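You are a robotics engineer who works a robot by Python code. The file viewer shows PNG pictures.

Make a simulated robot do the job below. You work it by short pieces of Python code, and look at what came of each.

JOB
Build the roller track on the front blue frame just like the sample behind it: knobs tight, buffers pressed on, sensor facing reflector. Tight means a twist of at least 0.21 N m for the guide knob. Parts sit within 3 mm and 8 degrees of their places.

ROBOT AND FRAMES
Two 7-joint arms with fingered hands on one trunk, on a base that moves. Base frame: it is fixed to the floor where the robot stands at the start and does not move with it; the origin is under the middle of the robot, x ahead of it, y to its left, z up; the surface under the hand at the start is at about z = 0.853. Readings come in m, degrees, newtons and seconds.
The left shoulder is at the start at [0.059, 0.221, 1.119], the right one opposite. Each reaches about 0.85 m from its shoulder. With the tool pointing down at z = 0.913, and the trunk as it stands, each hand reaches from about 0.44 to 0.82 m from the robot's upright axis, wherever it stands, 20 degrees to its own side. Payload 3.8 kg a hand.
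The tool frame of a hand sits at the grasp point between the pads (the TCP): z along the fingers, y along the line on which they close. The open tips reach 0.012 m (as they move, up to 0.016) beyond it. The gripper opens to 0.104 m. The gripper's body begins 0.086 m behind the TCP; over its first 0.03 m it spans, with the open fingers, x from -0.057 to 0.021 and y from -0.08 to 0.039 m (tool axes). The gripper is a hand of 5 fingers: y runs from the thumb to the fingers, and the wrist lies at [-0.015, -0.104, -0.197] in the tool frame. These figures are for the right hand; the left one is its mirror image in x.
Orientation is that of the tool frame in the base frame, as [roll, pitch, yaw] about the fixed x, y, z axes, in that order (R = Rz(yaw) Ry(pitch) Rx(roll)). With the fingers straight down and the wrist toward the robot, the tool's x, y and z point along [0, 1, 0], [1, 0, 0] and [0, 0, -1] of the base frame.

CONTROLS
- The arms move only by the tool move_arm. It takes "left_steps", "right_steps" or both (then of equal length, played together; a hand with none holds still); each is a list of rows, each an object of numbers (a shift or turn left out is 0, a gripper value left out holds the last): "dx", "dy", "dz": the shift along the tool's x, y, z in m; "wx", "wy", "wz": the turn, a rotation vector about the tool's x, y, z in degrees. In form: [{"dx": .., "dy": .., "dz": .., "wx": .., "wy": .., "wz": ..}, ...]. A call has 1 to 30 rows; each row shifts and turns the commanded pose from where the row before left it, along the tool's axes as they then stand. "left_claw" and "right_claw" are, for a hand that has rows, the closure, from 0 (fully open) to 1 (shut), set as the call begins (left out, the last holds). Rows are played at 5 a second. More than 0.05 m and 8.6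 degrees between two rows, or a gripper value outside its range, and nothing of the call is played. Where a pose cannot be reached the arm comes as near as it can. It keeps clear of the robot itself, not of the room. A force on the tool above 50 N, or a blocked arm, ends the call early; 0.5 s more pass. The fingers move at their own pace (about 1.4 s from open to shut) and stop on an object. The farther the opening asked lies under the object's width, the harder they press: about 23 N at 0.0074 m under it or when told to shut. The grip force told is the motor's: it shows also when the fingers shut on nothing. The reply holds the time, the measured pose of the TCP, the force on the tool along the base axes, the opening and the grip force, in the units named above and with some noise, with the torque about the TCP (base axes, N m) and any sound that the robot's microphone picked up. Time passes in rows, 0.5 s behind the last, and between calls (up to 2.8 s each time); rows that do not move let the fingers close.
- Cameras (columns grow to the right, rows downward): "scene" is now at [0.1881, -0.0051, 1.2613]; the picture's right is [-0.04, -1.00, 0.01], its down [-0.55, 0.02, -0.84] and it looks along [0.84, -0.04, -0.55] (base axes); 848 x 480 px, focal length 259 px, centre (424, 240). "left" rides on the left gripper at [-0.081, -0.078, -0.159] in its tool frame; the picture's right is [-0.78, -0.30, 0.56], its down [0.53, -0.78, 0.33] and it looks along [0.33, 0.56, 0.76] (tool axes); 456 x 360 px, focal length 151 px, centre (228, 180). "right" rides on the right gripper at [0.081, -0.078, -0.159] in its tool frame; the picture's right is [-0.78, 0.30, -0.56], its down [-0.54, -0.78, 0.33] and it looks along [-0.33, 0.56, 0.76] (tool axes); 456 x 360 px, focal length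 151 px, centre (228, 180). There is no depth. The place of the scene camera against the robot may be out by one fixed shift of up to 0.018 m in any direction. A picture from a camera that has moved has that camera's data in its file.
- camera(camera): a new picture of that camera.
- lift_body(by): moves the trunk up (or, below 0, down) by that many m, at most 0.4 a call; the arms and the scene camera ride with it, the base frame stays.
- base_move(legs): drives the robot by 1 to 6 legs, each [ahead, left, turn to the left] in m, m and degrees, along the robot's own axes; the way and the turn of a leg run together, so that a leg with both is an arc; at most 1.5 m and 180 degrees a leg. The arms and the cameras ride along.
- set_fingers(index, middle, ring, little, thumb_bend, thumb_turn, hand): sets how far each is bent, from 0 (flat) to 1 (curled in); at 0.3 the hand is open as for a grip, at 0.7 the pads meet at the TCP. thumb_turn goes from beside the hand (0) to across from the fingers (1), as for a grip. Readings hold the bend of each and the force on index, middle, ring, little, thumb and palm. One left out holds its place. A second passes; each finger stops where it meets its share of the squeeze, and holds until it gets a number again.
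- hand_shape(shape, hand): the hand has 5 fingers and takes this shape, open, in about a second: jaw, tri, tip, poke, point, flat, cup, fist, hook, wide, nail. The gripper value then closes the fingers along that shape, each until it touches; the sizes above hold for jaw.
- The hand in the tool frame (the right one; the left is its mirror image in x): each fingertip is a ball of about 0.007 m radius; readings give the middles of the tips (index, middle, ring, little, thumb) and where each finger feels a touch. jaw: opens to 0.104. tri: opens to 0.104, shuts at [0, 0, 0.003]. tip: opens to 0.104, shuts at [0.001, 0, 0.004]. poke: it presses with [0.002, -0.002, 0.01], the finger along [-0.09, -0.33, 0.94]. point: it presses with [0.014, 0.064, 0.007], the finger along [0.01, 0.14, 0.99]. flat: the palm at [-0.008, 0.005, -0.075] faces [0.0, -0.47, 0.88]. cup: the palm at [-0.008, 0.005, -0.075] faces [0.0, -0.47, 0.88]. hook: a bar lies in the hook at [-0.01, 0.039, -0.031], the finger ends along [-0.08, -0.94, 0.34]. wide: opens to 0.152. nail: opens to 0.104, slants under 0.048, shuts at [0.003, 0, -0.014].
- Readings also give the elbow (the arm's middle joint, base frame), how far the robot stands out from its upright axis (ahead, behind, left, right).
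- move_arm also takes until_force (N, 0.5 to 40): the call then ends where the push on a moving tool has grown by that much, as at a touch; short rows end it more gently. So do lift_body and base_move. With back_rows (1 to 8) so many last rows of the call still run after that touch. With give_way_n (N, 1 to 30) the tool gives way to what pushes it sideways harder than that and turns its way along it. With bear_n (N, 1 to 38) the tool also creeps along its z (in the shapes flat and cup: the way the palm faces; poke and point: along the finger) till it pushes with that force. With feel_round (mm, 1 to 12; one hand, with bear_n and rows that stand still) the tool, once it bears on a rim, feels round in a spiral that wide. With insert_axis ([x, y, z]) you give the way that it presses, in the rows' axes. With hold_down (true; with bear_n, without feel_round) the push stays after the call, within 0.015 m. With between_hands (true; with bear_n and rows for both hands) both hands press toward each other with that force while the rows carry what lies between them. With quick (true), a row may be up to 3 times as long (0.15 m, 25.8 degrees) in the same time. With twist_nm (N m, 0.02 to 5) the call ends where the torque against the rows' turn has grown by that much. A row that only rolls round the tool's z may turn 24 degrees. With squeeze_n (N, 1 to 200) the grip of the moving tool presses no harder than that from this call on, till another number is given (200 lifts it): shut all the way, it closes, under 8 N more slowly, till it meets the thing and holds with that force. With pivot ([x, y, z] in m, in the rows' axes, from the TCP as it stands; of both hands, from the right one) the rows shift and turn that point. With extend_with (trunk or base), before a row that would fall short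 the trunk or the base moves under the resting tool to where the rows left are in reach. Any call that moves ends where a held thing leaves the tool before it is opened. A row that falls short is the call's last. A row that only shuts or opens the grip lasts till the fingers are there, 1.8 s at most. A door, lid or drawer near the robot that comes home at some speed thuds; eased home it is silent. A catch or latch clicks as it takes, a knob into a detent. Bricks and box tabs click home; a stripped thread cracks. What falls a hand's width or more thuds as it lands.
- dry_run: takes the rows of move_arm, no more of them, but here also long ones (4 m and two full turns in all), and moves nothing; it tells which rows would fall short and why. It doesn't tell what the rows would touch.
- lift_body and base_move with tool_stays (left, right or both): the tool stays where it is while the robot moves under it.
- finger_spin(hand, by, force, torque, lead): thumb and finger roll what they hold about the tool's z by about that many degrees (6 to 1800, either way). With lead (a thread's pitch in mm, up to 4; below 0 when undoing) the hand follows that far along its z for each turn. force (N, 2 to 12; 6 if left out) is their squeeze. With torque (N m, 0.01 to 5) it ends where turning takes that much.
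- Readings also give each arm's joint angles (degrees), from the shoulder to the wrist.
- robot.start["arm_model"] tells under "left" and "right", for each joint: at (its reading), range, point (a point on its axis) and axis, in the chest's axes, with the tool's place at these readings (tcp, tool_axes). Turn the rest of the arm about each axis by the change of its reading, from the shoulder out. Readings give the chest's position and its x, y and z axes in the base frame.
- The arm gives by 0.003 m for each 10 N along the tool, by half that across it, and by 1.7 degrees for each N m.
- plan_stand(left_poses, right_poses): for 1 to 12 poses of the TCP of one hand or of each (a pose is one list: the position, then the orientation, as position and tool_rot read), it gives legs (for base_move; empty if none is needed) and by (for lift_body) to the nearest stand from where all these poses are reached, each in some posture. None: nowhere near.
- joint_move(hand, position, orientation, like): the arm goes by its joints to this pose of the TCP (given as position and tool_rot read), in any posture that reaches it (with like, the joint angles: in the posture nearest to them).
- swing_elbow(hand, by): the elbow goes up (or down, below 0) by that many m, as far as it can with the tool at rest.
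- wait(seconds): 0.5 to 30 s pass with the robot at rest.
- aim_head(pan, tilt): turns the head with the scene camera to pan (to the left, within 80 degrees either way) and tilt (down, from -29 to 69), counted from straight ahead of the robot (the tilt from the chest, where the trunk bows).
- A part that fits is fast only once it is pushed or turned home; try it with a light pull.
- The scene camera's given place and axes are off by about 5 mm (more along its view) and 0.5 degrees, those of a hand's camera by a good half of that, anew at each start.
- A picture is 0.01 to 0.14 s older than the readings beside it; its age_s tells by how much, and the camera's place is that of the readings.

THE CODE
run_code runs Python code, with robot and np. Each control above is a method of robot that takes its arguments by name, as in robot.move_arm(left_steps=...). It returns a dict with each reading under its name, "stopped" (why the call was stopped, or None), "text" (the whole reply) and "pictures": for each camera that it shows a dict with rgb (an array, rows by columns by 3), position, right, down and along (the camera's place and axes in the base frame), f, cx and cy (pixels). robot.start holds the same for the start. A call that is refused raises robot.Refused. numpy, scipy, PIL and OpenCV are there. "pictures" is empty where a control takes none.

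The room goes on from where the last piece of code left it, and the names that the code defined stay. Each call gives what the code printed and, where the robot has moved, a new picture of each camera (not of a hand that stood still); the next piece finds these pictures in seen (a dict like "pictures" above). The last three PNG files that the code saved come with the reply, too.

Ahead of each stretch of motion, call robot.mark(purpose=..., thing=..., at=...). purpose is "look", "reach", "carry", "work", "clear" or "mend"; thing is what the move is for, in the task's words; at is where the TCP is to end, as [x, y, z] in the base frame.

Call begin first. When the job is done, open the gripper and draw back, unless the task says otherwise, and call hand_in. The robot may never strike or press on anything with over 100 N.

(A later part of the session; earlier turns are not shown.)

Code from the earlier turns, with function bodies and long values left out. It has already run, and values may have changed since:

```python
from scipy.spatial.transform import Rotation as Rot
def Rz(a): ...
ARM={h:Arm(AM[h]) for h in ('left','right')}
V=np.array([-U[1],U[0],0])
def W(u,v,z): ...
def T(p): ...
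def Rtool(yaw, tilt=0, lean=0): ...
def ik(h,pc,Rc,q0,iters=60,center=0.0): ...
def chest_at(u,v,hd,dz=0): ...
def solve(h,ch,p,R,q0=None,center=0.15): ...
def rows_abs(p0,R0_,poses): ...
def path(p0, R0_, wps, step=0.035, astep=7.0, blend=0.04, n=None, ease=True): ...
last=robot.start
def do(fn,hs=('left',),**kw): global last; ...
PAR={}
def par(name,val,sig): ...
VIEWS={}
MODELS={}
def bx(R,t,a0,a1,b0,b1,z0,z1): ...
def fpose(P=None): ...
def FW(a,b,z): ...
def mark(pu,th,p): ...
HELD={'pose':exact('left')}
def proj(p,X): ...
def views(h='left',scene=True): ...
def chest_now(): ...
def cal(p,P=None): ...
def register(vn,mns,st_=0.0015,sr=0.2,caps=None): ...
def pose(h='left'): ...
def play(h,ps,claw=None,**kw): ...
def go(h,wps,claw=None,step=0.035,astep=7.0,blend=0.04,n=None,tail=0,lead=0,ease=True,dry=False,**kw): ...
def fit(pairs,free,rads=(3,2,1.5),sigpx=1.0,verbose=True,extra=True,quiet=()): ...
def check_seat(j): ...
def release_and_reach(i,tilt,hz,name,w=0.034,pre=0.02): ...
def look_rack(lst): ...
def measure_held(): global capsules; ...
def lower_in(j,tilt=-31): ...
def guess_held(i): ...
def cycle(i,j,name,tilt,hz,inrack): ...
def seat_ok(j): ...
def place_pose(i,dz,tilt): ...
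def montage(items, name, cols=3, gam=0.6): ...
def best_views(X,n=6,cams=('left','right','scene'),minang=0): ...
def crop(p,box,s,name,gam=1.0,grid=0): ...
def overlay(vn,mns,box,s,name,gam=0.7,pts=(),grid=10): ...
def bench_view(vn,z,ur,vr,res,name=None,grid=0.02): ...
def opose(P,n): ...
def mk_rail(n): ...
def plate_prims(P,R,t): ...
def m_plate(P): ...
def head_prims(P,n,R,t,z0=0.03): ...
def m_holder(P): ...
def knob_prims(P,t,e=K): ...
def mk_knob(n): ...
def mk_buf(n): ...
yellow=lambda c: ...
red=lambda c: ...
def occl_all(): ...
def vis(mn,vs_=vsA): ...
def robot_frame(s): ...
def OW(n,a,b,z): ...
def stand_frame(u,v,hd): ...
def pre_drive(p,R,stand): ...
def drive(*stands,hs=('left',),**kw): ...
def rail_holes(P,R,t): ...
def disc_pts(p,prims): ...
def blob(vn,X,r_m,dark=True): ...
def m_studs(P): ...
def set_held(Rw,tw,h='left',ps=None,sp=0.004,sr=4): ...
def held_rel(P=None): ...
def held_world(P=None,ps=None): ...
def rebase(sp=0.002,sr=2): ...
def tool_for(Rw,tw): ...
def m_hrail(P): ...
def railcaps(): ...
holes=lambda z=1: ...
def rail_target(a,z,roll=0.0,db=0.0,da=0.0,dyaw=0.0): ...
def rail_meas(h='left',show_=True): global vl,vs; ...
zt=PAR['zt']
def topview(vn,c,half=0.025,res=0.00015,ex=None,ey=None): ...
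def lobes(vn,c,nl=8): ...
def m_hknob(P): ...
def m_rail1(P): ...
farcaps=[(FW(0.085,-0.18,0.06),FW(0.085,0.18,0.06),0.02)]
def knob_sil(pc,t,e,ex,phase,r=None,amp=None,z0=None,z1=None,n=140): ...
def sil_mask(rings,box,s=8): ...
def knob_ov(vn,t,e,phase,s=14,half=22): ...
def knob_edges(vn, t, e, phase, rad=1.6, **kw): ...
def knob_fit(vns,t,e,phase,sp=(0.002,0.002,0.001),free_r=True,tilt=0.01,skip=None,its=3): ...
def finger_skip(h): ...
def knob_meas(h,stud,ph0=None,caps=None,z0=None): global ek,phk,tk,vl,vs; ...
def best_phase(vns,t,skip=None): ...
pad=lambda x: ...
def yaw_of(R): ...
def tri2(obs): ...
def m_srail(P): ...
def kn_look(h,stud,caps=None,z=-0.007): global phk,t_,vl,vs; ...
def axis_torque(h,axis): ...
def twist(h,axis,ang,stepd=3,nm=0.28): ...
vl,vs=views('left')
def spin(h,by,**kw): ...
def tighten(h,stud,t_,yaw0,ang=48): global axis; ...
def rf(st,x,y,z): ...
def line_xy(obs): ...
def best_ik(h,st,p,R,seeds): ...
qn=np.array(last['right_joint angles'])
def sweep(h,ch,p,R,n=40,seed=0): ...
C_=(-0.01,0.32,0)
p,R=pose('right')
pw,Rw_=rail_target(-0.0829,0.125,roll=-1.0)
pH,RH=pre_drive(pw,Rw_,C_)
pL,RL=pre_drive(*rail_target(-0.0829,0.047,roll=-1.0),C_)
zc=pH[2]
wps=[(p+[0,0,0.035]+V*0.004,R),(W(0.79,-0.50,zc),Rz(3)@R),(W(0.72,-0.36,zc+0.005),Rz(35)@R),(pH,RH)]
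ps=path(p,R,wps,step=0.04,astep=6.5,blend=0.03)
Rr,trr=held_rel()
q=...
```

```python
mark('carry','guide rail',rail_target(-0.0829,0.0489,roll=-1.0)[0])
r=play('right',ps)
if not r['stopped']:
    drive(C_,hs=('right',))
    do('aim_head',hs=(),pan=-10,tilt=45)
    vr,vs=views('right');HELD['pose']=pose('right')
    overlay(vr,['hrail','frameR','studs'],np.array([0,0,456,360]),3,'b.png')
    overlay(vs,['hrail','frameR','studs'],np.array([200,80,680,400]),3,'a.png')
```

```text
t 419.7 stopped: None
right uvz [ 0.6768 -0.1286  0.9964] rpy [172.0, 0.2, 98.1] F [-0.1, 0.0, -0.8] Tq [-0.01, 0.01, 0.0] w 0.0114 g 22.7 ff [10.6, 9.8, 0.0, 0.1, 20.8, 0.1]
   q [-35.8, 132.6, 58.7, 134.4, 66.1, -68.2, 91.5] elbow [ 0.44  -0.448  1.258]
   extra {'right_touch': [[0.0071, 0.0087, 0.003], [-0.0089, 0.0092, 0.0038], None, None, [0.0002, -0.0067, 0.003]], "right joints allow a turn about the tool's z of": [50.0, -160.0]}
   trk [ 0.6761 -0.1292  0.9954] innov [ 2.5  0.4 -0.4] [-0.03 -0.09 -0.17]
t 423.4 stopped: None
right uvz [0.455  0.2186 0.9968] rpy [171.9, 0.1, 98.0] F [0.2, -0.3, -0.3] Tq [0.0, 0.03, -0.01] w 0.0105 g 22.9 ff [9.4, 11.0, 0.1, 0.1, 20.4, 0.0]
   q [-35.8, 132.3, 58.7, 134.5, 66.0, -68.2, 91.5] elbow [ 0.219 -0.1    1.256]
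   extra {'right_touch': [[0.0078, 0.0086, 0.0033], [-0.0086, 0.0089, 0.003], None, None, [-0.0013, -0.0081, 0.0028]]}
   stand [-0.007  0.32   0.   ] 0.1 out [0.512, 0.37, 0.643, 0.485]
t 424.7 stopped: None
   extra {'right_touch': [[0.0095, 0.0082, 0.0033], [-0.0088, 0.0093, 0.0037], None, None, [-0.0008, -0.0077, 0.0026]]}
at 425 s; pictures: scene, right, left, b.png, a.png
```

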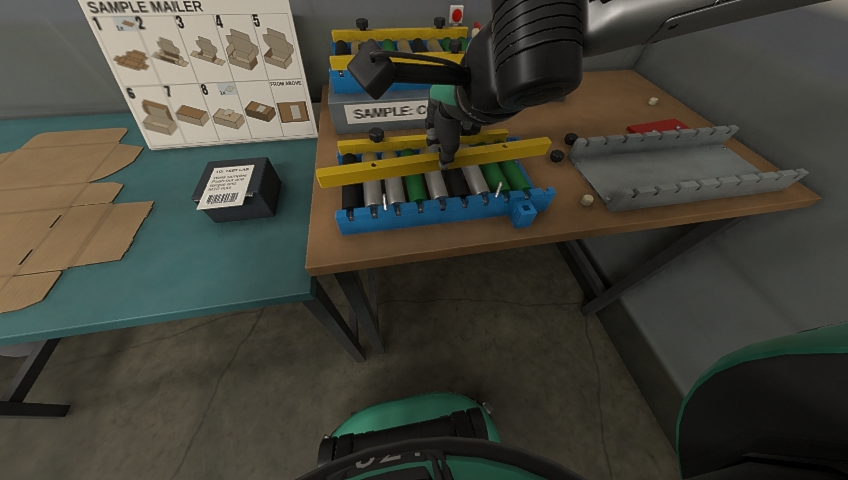

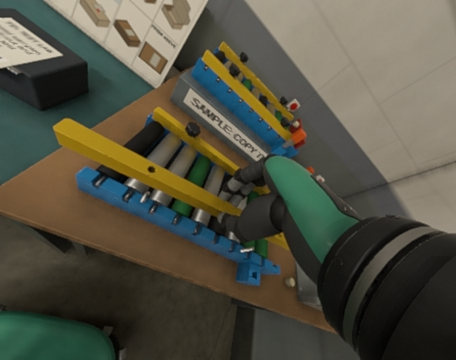

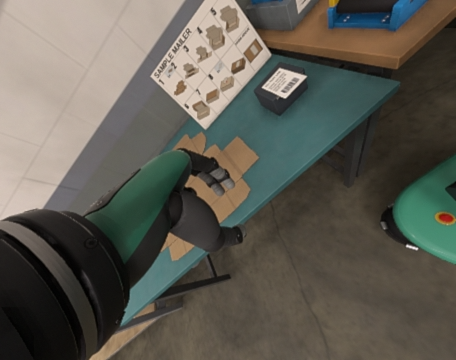

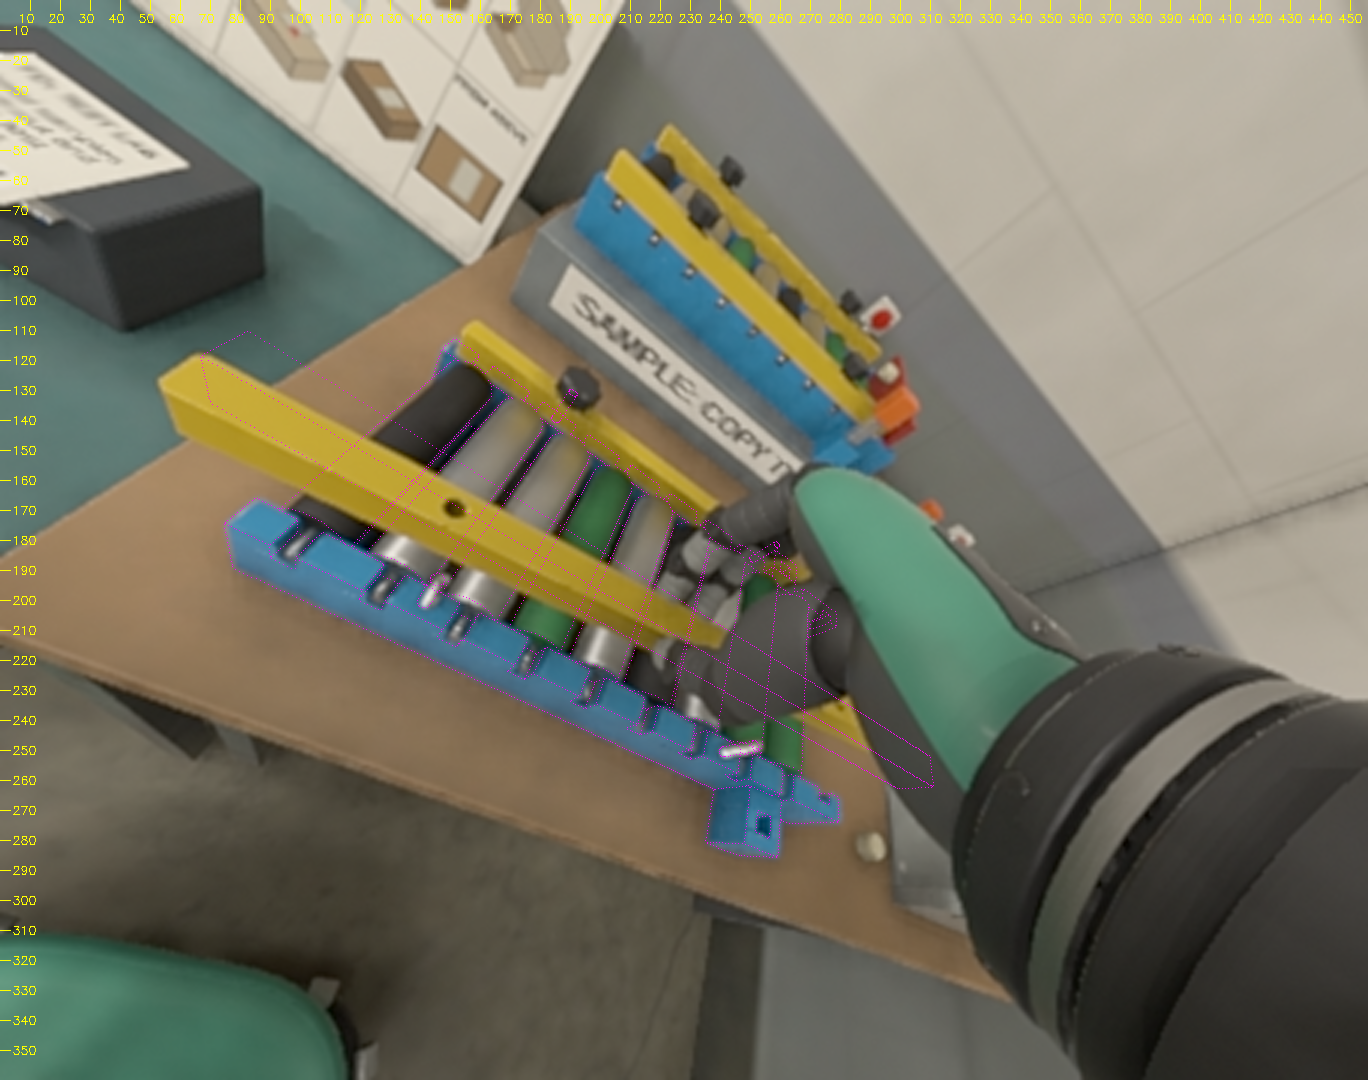

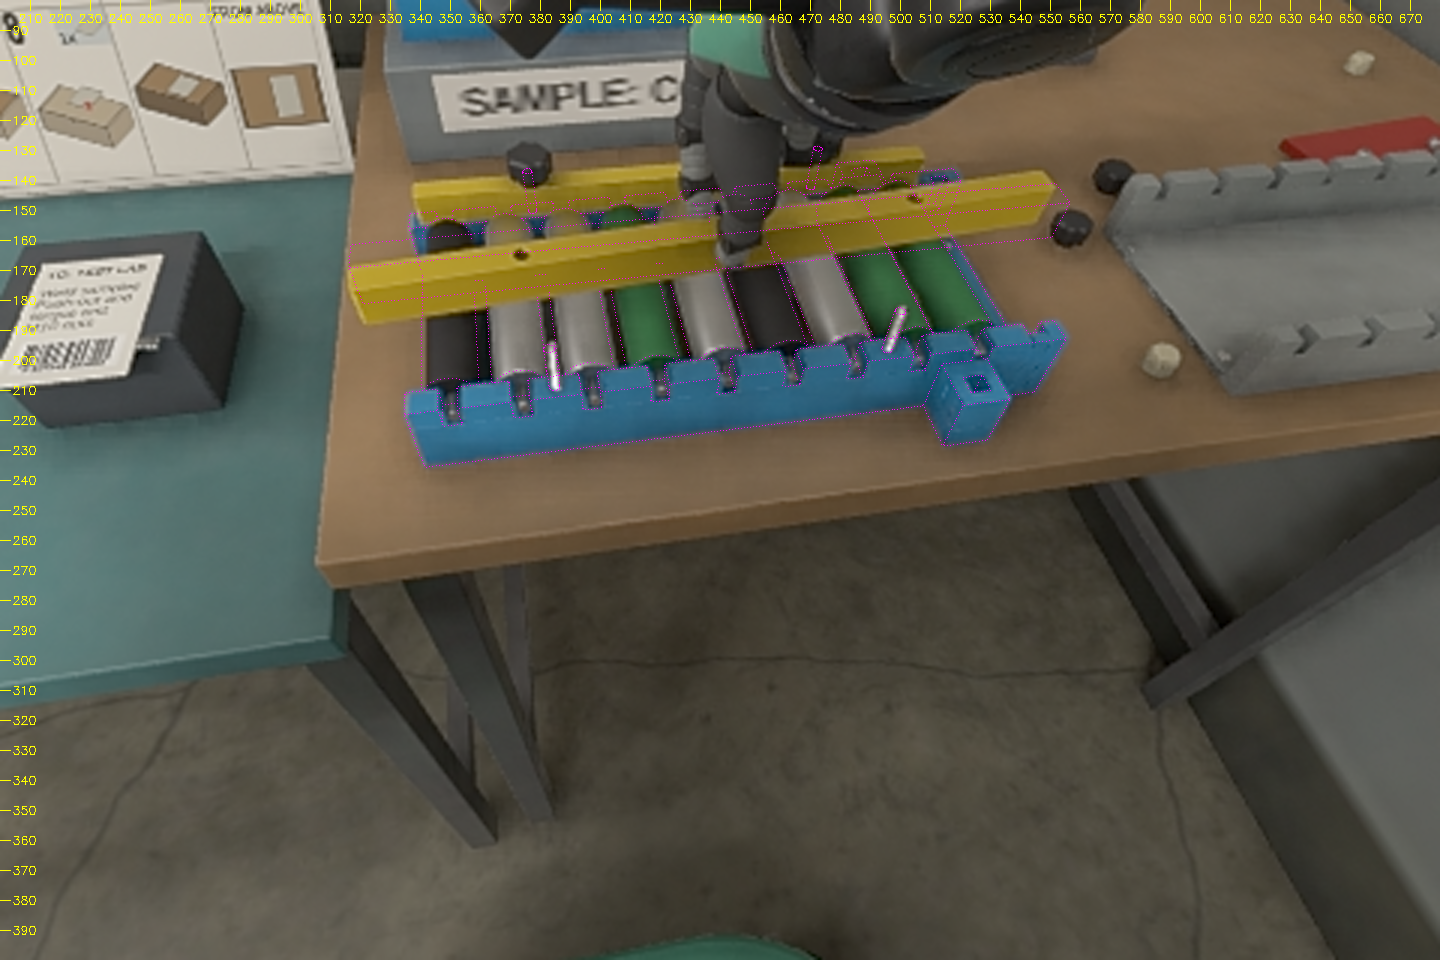

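```python
print(MODELS['frameR'][1:])
def m_rail2(P):
    Rf,tf=fpose();return [bx(Rf,FW(-0.0829,0,0.0489+P['g_h']/2),-P['g_w'],P['g_w'],-P['g_l'],P['g_l'],-P['g_h']/2,P['g_h']/2)]
MODELS['rail2']=(m_rail2,MODELS['hrail'][1]);MODELS['rail1']=(m_rail1,MODELS['hrail'][1])
# start guess: yaw the held rail by +4 deg about the TCP
Rw,tw=held_world();set_held(Rz(4.0)@Rw,tw,'right',sp=0.004,sr=3)
def rc2(): return [(a,b,0.024) for a,b,r in railcaps()]+farcaps
register(vr,['frameR'],caps=rc2(),st_=0.002,sr=0.4);register(vs,['frameR'],caps=rc2())
fit([(vr,'hrail'),(vs,'hrail')],['j_*'],rads=(6,4,2.5,1.5,1.5))
Rw,tw=held_world();Rf,tf=fpose()
print(Rot.from_matrix(Rf.T@Rw).as_euler('xyz',degrees=True),Rf.T@(tw-tf))
overlay(vr,['hrail','studs'],np.array([40,100,310,290]),6,'b.png',pts=holes())
overlay(vs,['hrail','studs'],np.array([305,120,565,240]),7,'a.png',pts=holes())
```

```text
(<function <lambda> at 0x7f0a8f865ee0>,)
R57/frameR n568 0.23;
vR57_tx -0.0008(0.0010), vR57_rx -0.0456(0.1538), vR57_ty 0.0010(0.0009), vR57_ry -0.0553(0.2096), vR57_tz -0.0005(0.0006), vR57_rz 0.0400(0.0689)
S57/frameR n582 0.18;
vS57_tx -0.0004(0.0009), vS57_rx -0.0132(0.0925), vS57_ty 0.0006(0.0010), vS57_ry 0.0143(0.1231), vS57_tz -0.0001(0.0008), vS57_rz 0.0845(0.0821)
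R57/hrail n205 0.19; S57/hrail n323 0.17;
j_tx 0.0005(0.0003), j_rx -3.0819(0.4779), j_ty -0.0006(0.0003), j_ry 0.1904(0.1771), j_tz 0.0070(0.0003), j_rz -0.4892(0.1407)
[-0.0784 -4.1836  4.5524] [-0.0805  0.0085  0.1357]
at 425 s; pictures: b.png, a.png
```

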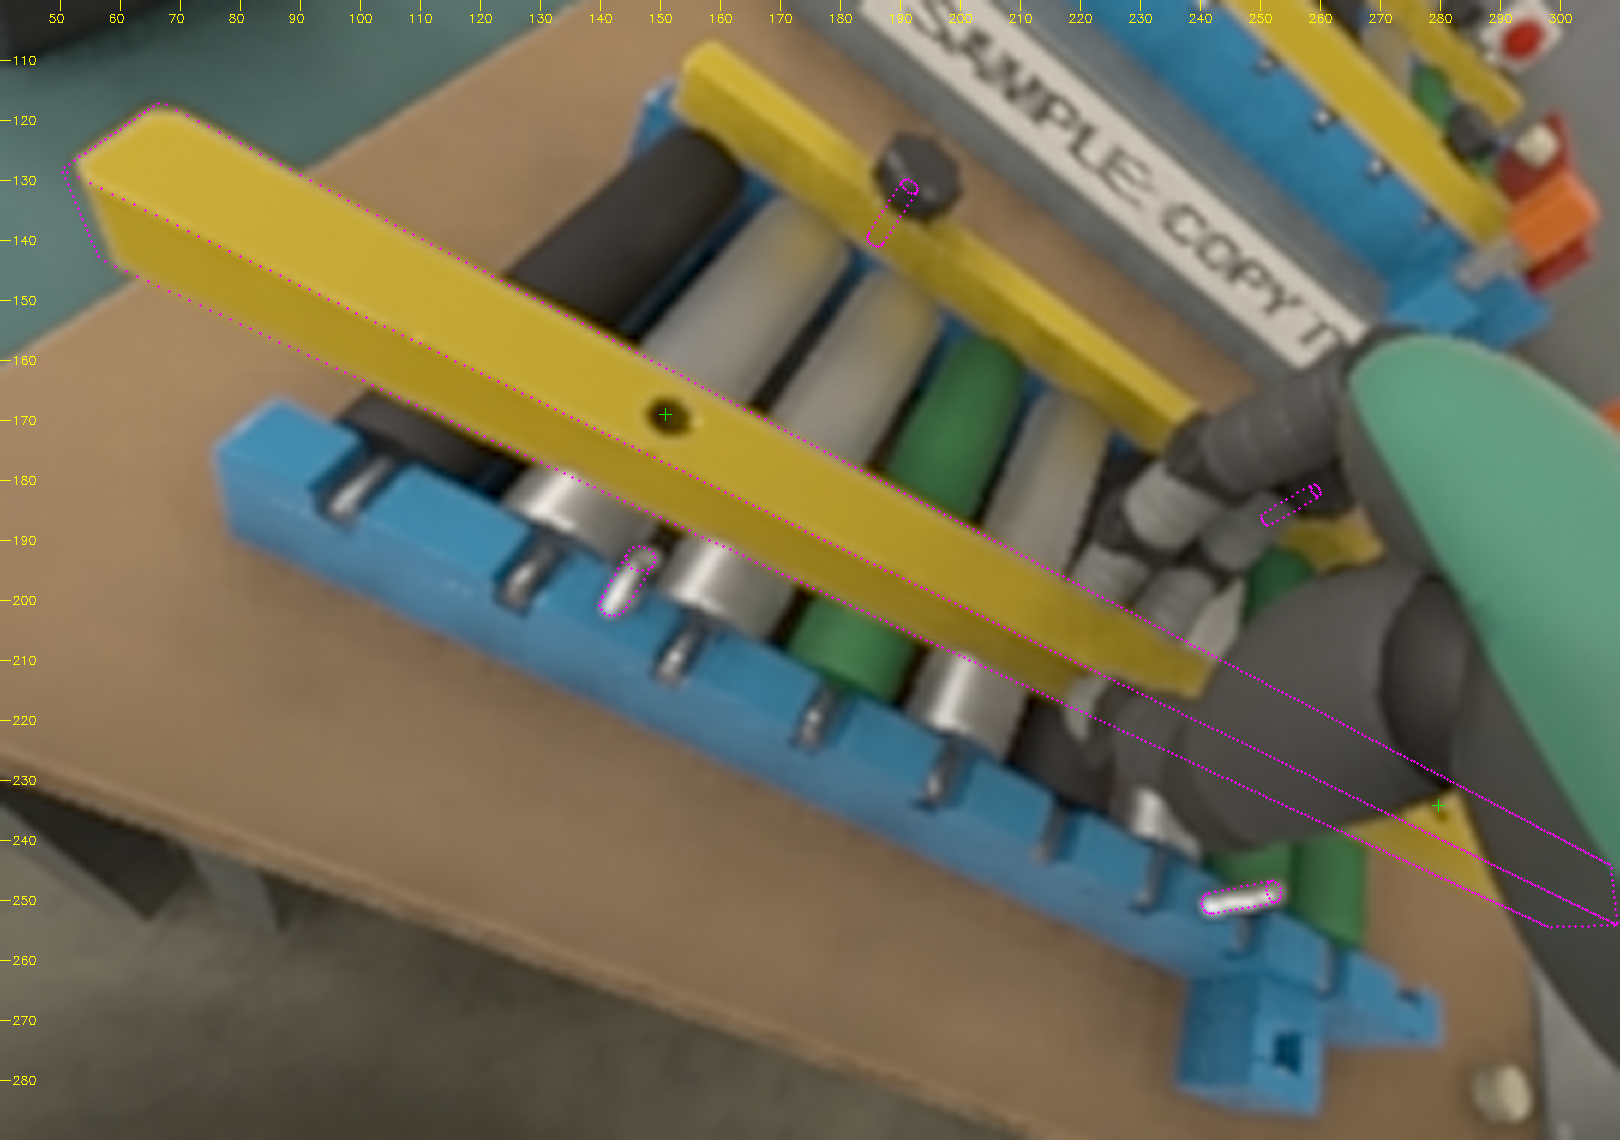

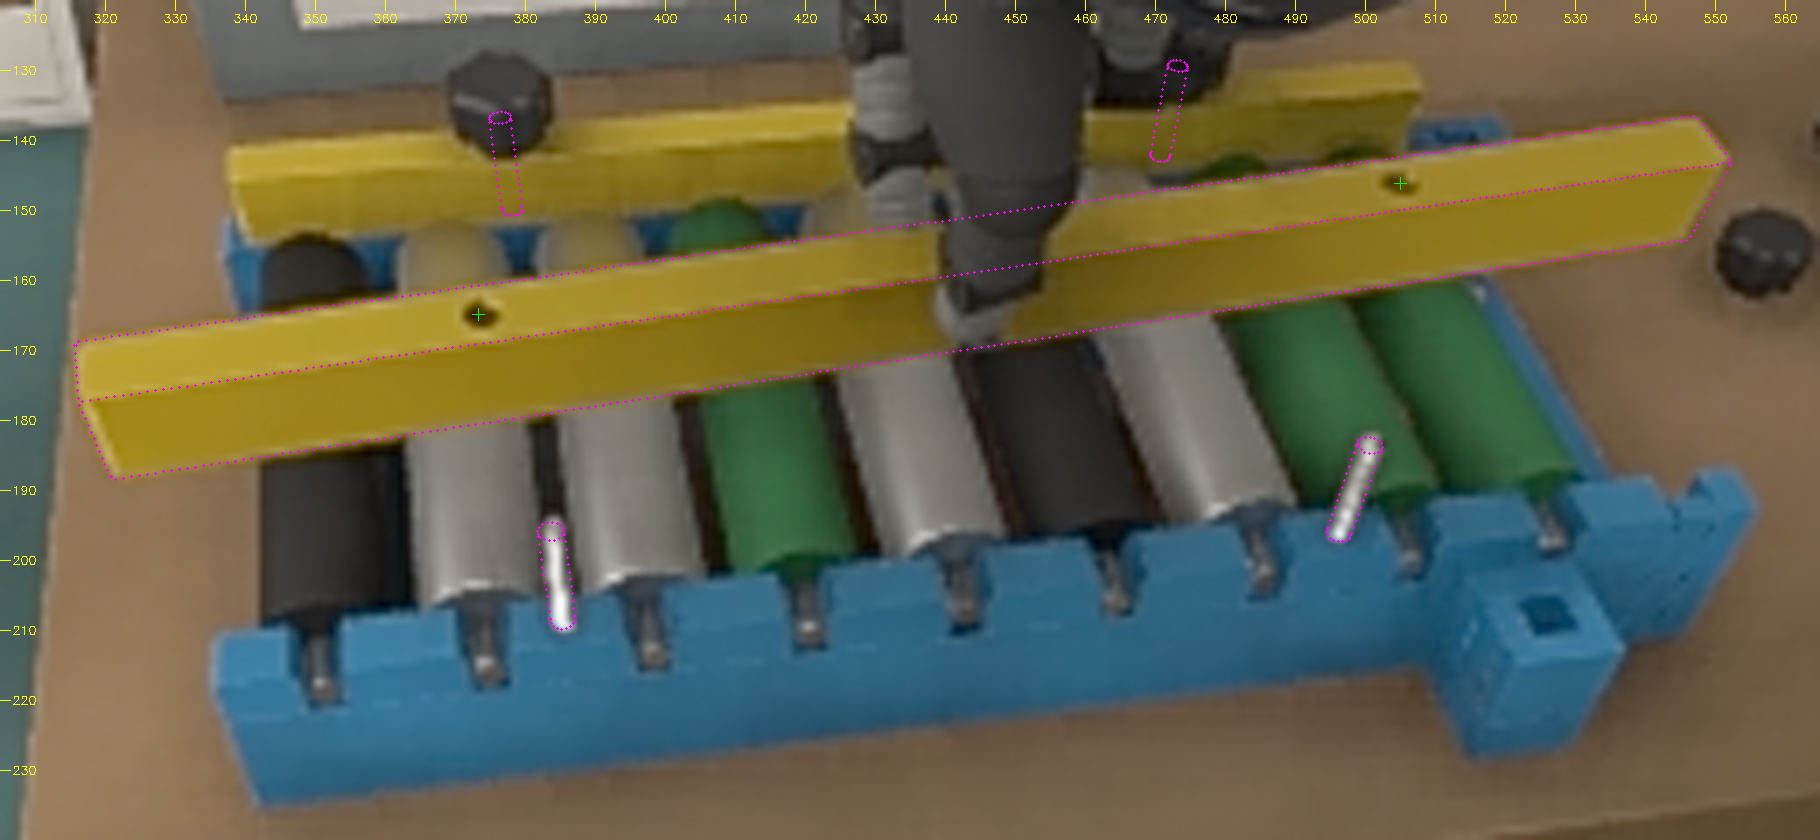

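```python
def rail_meas(h='left',sr=0.2):
    global vl,vs
    vl,vs=views(h);HELD['pose']=pose(h)
    register(vl,['frameR'],caps=rc2(),st_=0.002,sr=sr);register(vs,['frameR'],caps=rc2())
    rebase(0.002,1.5)
    fit([(vl,'hrail'),(vs,'hrail')],['j_*'],rads=(4,2.5,1.5,1.5))
    Rw,tw=held_world();Rf,tf=fpose()
    print('rail in frame',Rot.from_matrix(Rf.T@Rw).as_euler('xyz',degrees=True).round(2),(Rf.T@(tw-tf)).round(4))
    print('hole bottoms',[(Rf.T@(x-tf)).round(4) for x in holes(-1)])
    for vn in (vl,vs):
        for X in holes(1):
            try: print(vn,'hole blob - model (mm)',(Rf.T@(blob(vn,X,0.0035)[0]-X)*1000).round(1))
            except Exception as e: print(vn,e)
pt,Rt=rail_target(-0.0829,0.083,roll=-0.3)
go('right',[(pt+[0,0,0.012],Rt),(pt,Rt)],step=0.015,blend=0.008,tail=1)
rail_meas('right',0.3)
overlay(vl,['hrail','studs'],np.array([40,100,310,290]),6,'b.png',pts=holes())
overlay(vs,['hrail','studs'],np.array([305,120,565,240]),7,'a.png',pts=holes())
```

```text
t 426.1 stopped: None
right uvz [0.4525 0.2103 0.9545] rpy [176.1, 0.5, 93.6] F [0.2, 0.2, -1.1] Tq [-0.02, 0.02, -0.02] w 0.0107 g 23.1 ff [10.8, 9.7, 0.1, 0.0, 20.4, 0.1]
   q [-39.5, 134.8, 55.5, 133.4, 64.6, -68.8, 96.6] elbow [ 0.232 -0.092  1.254]
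   extra {'right_touch': [[0.0091, 0.0078, 0.002], [-0.0088, 0.0092, 0.0033], None, None, [0.0003, -0.0072, 0.0027]], "right joints allow a turn about the tool's z of": [50.0, -160.0]}
   trk [0.4532 0.2096 0.9539] innov [-0.7  1.  -0.4] [-0.11  0.24  0.23]
R58/frameR n271 0.12;
vR58_tx -0.0006(0.0009), vR58_rx 0.0350(0.1912), vR58_ty 0.0006(0.0011), vR58_ry -0.0739(0.2148), vR58_tz 0.0010(0.0008), vR58_rz -0.0874(0.0775)
S58/frameR n539 0.18;
vS58_tx -0.0001(0.0009), vS58_rx 0.0056(0.0971), vS58_ty 0.0004(0.0010), vS58_ry 0.0332(0.1275), vS58_tz -0.0003(0.0008), vS58_rz 0.1093(0.0819)
R58/hrail n226 0.11; S58/hrail n347 0.19;
j_tx 0.0009(0.0003), j_rx 0.1888(0.4221), j_ty -0.0009(0.0003), j_ry 0.0549(0.1888), j_tz 0.0068(0.0003), j_rz 1.9700(0.1514)
rail in frame [ 0.17 -0.06 -1.88] [-0.0836  0.0009  0.0937]
hole bottoms [array([-0.0869, -0.099 ,  0.0827]), array([-0.0803,  0.1009,  0.0833])]
R58 hole blob - model (mm) [ 2.4  1.4 -0. ]
R58 hole blob - model (mm) [-0.2 -0.6 -0. ]
S58 hole blob - model (mm) [-0.6  0.2 -0. ]
S58 hole blob - model (mm) [-0.4 -0.5  0. ]
at 426 s; pictures: scene, right, b.png, a.png
```

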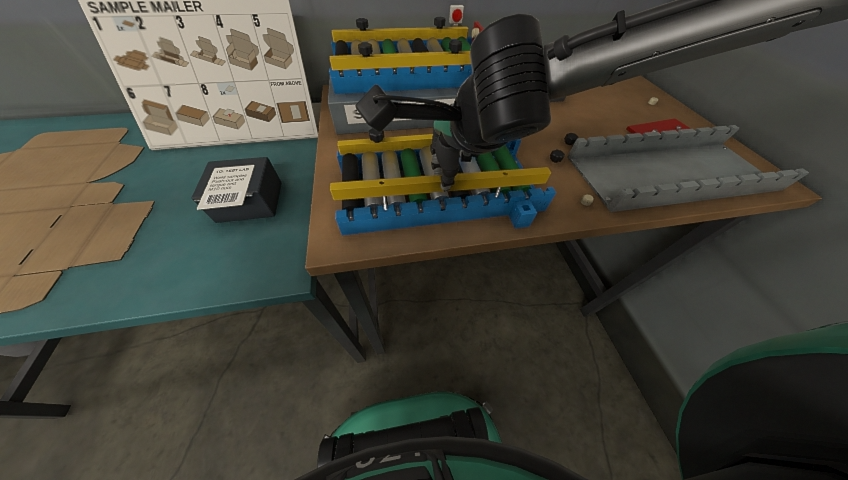

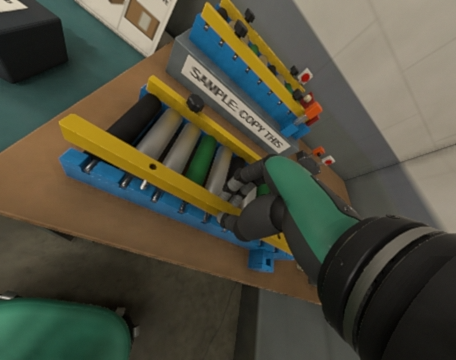

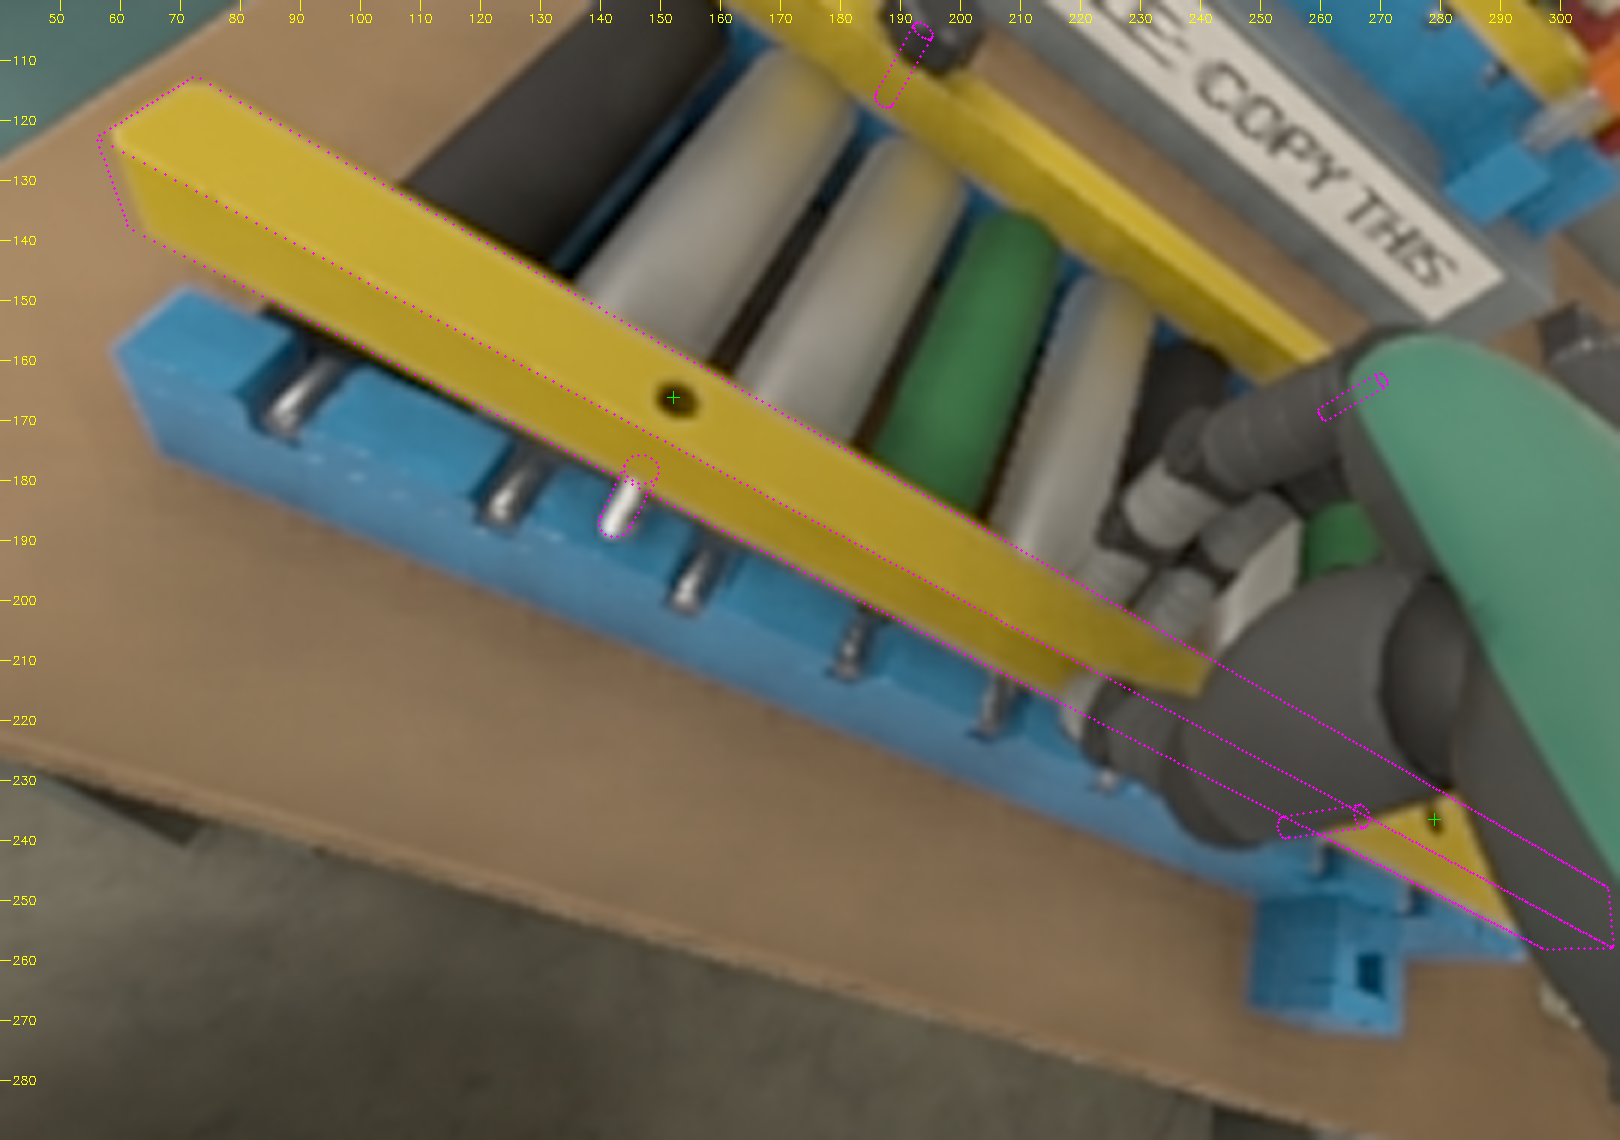

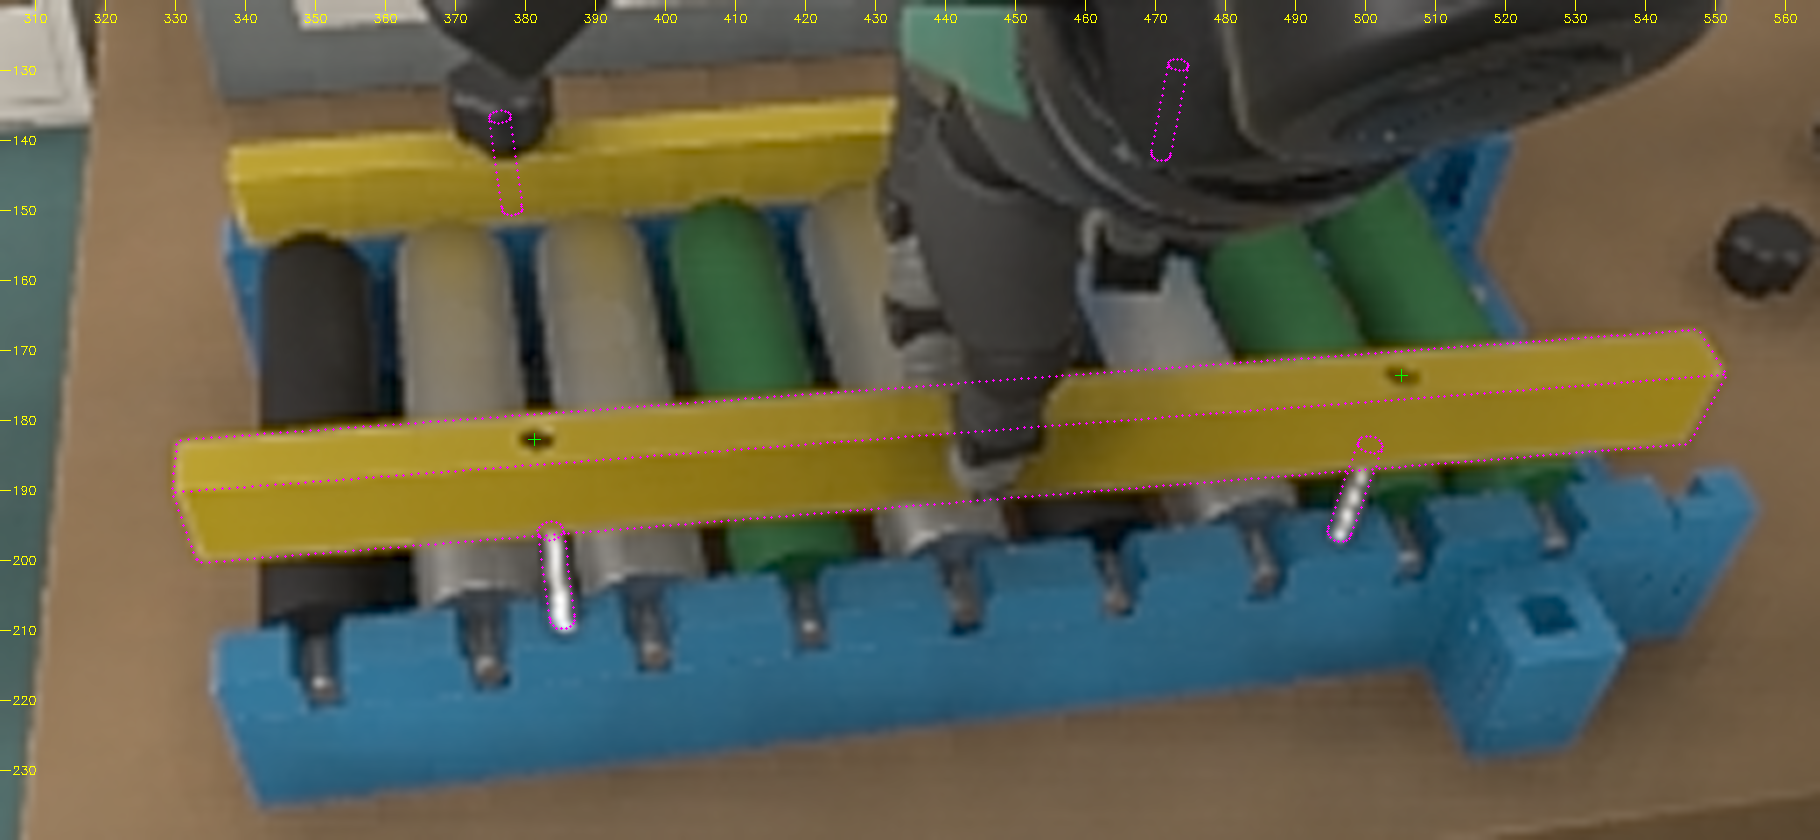

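```python
rail_meas('right',0.3)
print(robot.camera(camera='right')['taken'],last['clock'])
```

```text
R59/frameR n329 0.17;
vR59_tx -0.0012(0.0008), vR59_rx -0.0024(0.1724), vR59_ty 0.0007(0.0009), vR59_ry -0.2047(0.1955), vR59_tz 0.0006(0.0006), vR59_rz -0.0820(0.0707)
S59/frameR n521 0.17;
vS59_tx -0.0001(0.0009), vS59_rx 0.0067(0.0980), vS59_ty 0.0004(0.0010), vS59_ry 0.0313(0.1269), vS59_tz -0.0002(0.0008), vS59_rz 0.1032(0.0825)
R59/hrail n229 0.12; S59/hrail n345 0.18;
j_tx 0.0005(0.0003), j_rx -0.1141(0.4192), j_ty -0.0013(0.0003), j_ry 0.0686(0.1869), j_tz 0.0065(0.0003), j_rz -0.0709(0.1497)
rail in frame [ 0.23 -0.17 -1.8 ] [-0.084   0.0006  0.094 ]
hole bottoms [array([-0.0871, -0.0994,  0.083 ]), array([-0.0809,  0.1005,  0.0838])]
R59 hole blob - model (mm) [2.2 1.9 0. ]
R59 hole blob - model (mm) [-0.3 -0.3 -0. ]
S59 hole blob - model (mm) [-0.6  0.8  0. ]
S59 hole blob - model (mm) [-0.3 -0.1  0. ]
 426.1
at 426 s; pictures: none, as the robot has not moved
```

```python
pt,Rt=rail_target(-0.0829,0.0815,roll=-0.1,da=0.0003)
go('right',[(pt,Rt)],n=3,tail=1)
rail_meas('right',0.3)
overlay(vs,['hrail','studs'],np.array([305,140,565,230]),7,'a.png',pts=holes())
```

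```text
t 427.0 stopped: None
right uvz [0.4548 0.2081 0.9518] rpy [175.6, 0.5, 95.0] F [0.3, 0.8, -1.4] Tq [-0.01, -0.04, 0.02] w 0.0106 g 23.0 ff [11.8, 9.0, 0.1, 0.0, 20.8, 0.1]
   q [-39.6, 134.0, 54.9, 133.6, 63.3, -67.5, 95.4] elbow [ 0.231 -0.092  1.248]
   extra {'right_touch': [[0.0099, 0.0087, 0.0029], [-0.01, 0.0072, 0.0033], None, None, [0.0011, -0.0077, 0.003]], "right joints allow a turn about the tool's z of": [50.0, -160.0]}
   trk [0.4546 0.209  0.9518] innov [-0.4 -0.2 -0.9] [ 0.13 -0.41 -0.25]
R60/frameR n348 0.16;
vR60_tx -0.0002(0.0008), vR60_rx -0.0704(0.1704), vR60_ty 0.0004(0.0009), vR60_ry -0.2125(0.1961), vR60_tz 0.0012(0.0006), vR60_rz -0.0003(0.0679)
S60/frameR n527 0.18;
vS60_tx -0.0000(0.0009), vS60_rx 0.0160(0.0972), vS60_ty 0.0004(0.0010), vS60_ry 0.0336(0.1258), vS60_tz -0.0002(0.0008), vS60_rz 0.0944(0.0821)
R60/hrail n233 0.12; S60/hrail n333 0.18;
j_tx 0.0008(0.0004), j_rx -0.6558(0.4534), j_ty -0.0011(0.0003), j_ry -0.3888(0.2011), j_tz 0.0061(0.0003), j_rz 5.2756(0.1588)
rail in frame [ 0.02 -0.92 -5.37] [-0.0825  0.0003  0.0922]
hole bottoms [array([-0.0917, -0.0993,  0.0815]), array([-0.073 ,  0.0998,  0.0816])]
R60 hole blob - model (mm) [-0.5  0.3  0. ]
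R60 hole blob - model (mm) [-0.3 -0.1  0. ]
S60 hole blob - model (mm) [-0.4  0.8 -0. ]
S60 hole blob - model (mm) [-0.2 -0.1  0. ]
at 427 s; pictures: scene, a.png
```

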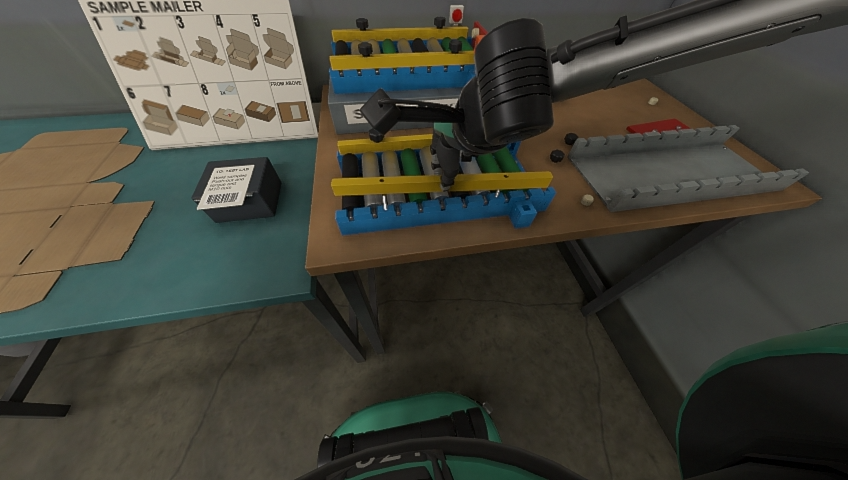

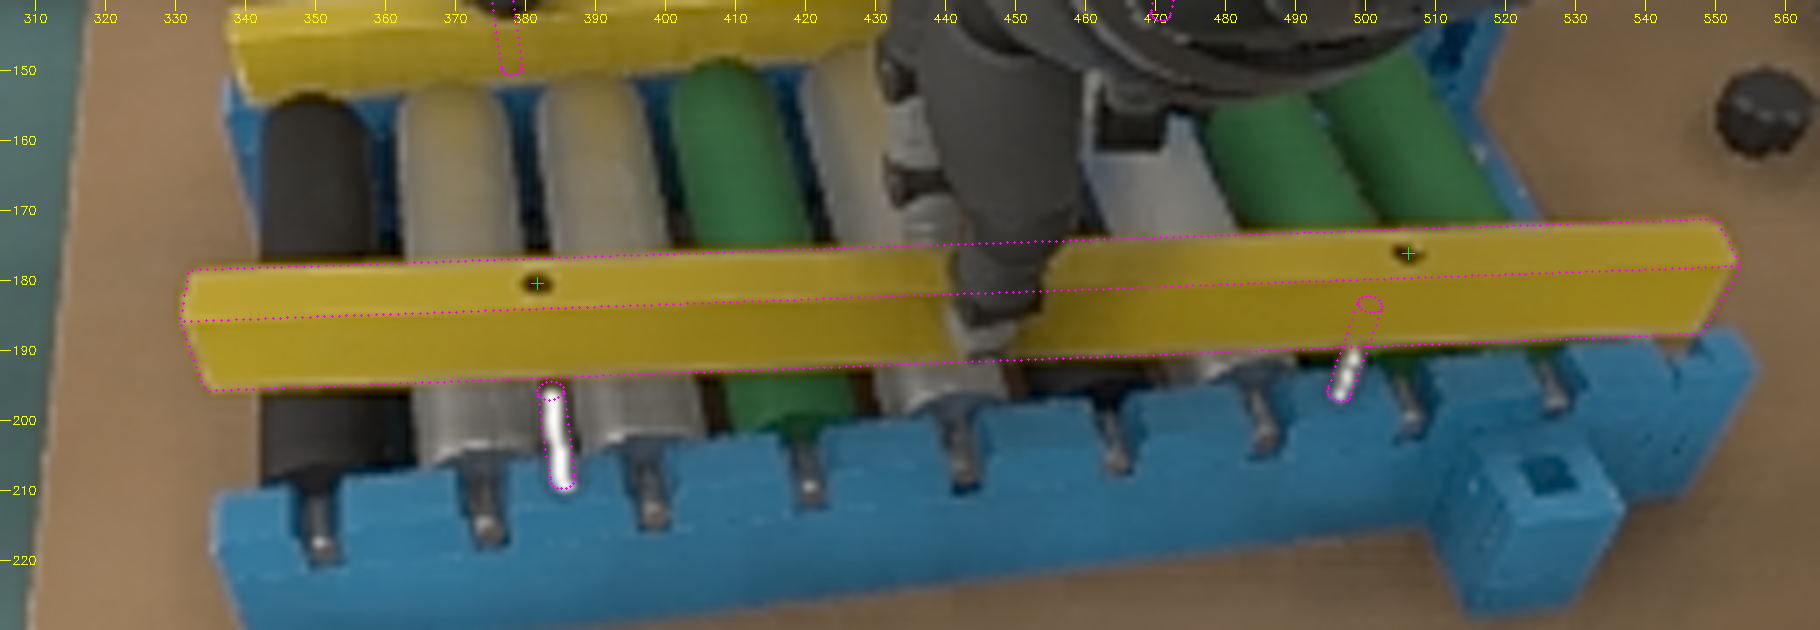

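```python
def rail_quick(h='right'):
    global vl,vs
    vl,vs=views(h);HELD['pose']=pose(h)
    for vn,src in ((vs,'S60'),(vl,'R60')):
        for k in ('tx','ty','tz','rx','ry','rz'): par('v%s_%s'%(vn,k),PAR['v%s_%s'%(src,k)],0.001)
    Rf,tf=fpose();Rw,tw=held_world();best=None
    # yaw from the yellow mask in the scene view
    pc=cal(VIEWS[vs]);im=VIEWS[vs]['rgb'].astype(float);ye=(im[...,0]-im[...,2]>70)&(im[...,1]-im[...,2]>55)
    for dy in np.arange(-12,12.1,0.5):
        Rr=Rz(dy)@Rw;X=np.array([tw+Rr@[a,b,z] for b in np.r_[np.arange(-0.17,-0.04,0.01),np.arange(0.04,0.17,0.01)] for a,z in ((0.007,0.0107),(0,0.0107),(-0.0082,0.0),(-0.0082,-0.009))]);uv=proj(pc,X).astype(int)
        s=ye[uv[:,1],uv[:,0]].mean()-1e-4*abs(dy)
        if best is None or s>best[0]: best=(s,dy)
    set_held(Rz(best[1])@Rw,tw,h,sp=0.002,sr=1.5)
    fit([(vl,'hrail'),(vs,'hrail')],['j_*'],rads=(4,2.5,1.5),verbose=False)
    Rw,tw=held_world();print('rail',Rot.from_matrix(Rf.T@Rw).as_euler('xyz',degrees=True).round(2),(Rf.T@(tw-tf)).round(4))
for i in range(6):
    r=robot.wait(seconds=0.5);last=r
    print(r['clock'],r['right_finger forces'],r['right_bend'],r['right_grip_width'],end=' ');rail_quick()
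```

```text
427.5 [11.8, 9.1, 0.0, 0.0, 20.7, 0.1] [0.66, 0.67, 1.0, 1.0, 0.66, 1.0] 0.0106 rail [-0.2  -1.1  -5.53] [-0.0825  0.0007  0.0923]
428.0 [11.5, 9.4, 0.0, 0.0, 21.0, 0.0] [0.66, 0.67, 1.0, 1.0, 0.66, 1.0] 0.0106 rail [-0.15 -1.05 -5.26] [-0.0826  0.0002  0.0926]
428.5 [11.5, 9.3, 0.0, 0.1, 21.0, 0.0] [0.66, 0.67, 1.0, 1.0, 0.66, 1.0] 0.0106 rail [-0.15 -1.06 -5.26] [-0.0826  0.0002  0.0926]
429.1 [11.6, 9.4, 0.1, 0.1, 21.0, 0.1] [0.66, 0.67, 1.0, 1.0, 0.66, 1.0] 0.0106 rail [-0.14 -1.05 -5.26] [-0.0826  0.0002  0.0926]
429.6 [11.5, 9.4, 0.0, 0.0, 21.0, 0.1] [0.66, 0.67, 1.0, 1.0, 0.66, 1.0] 0.0107 rail [-0.14 -1.05 -5.25] [-0.0828  0.0001  0.0928]
430.1 [11.5, 9.5, 0.1, 0.1, 21.1, 0.0] [0.66, 0.67, 1.0, 1.0, 0.66, 1.0] 0.0107 rail [-0.36 -1.08 -5.14] [-0.0823 -0.0001  0.0921]
at 430 s; pictures: scene
```

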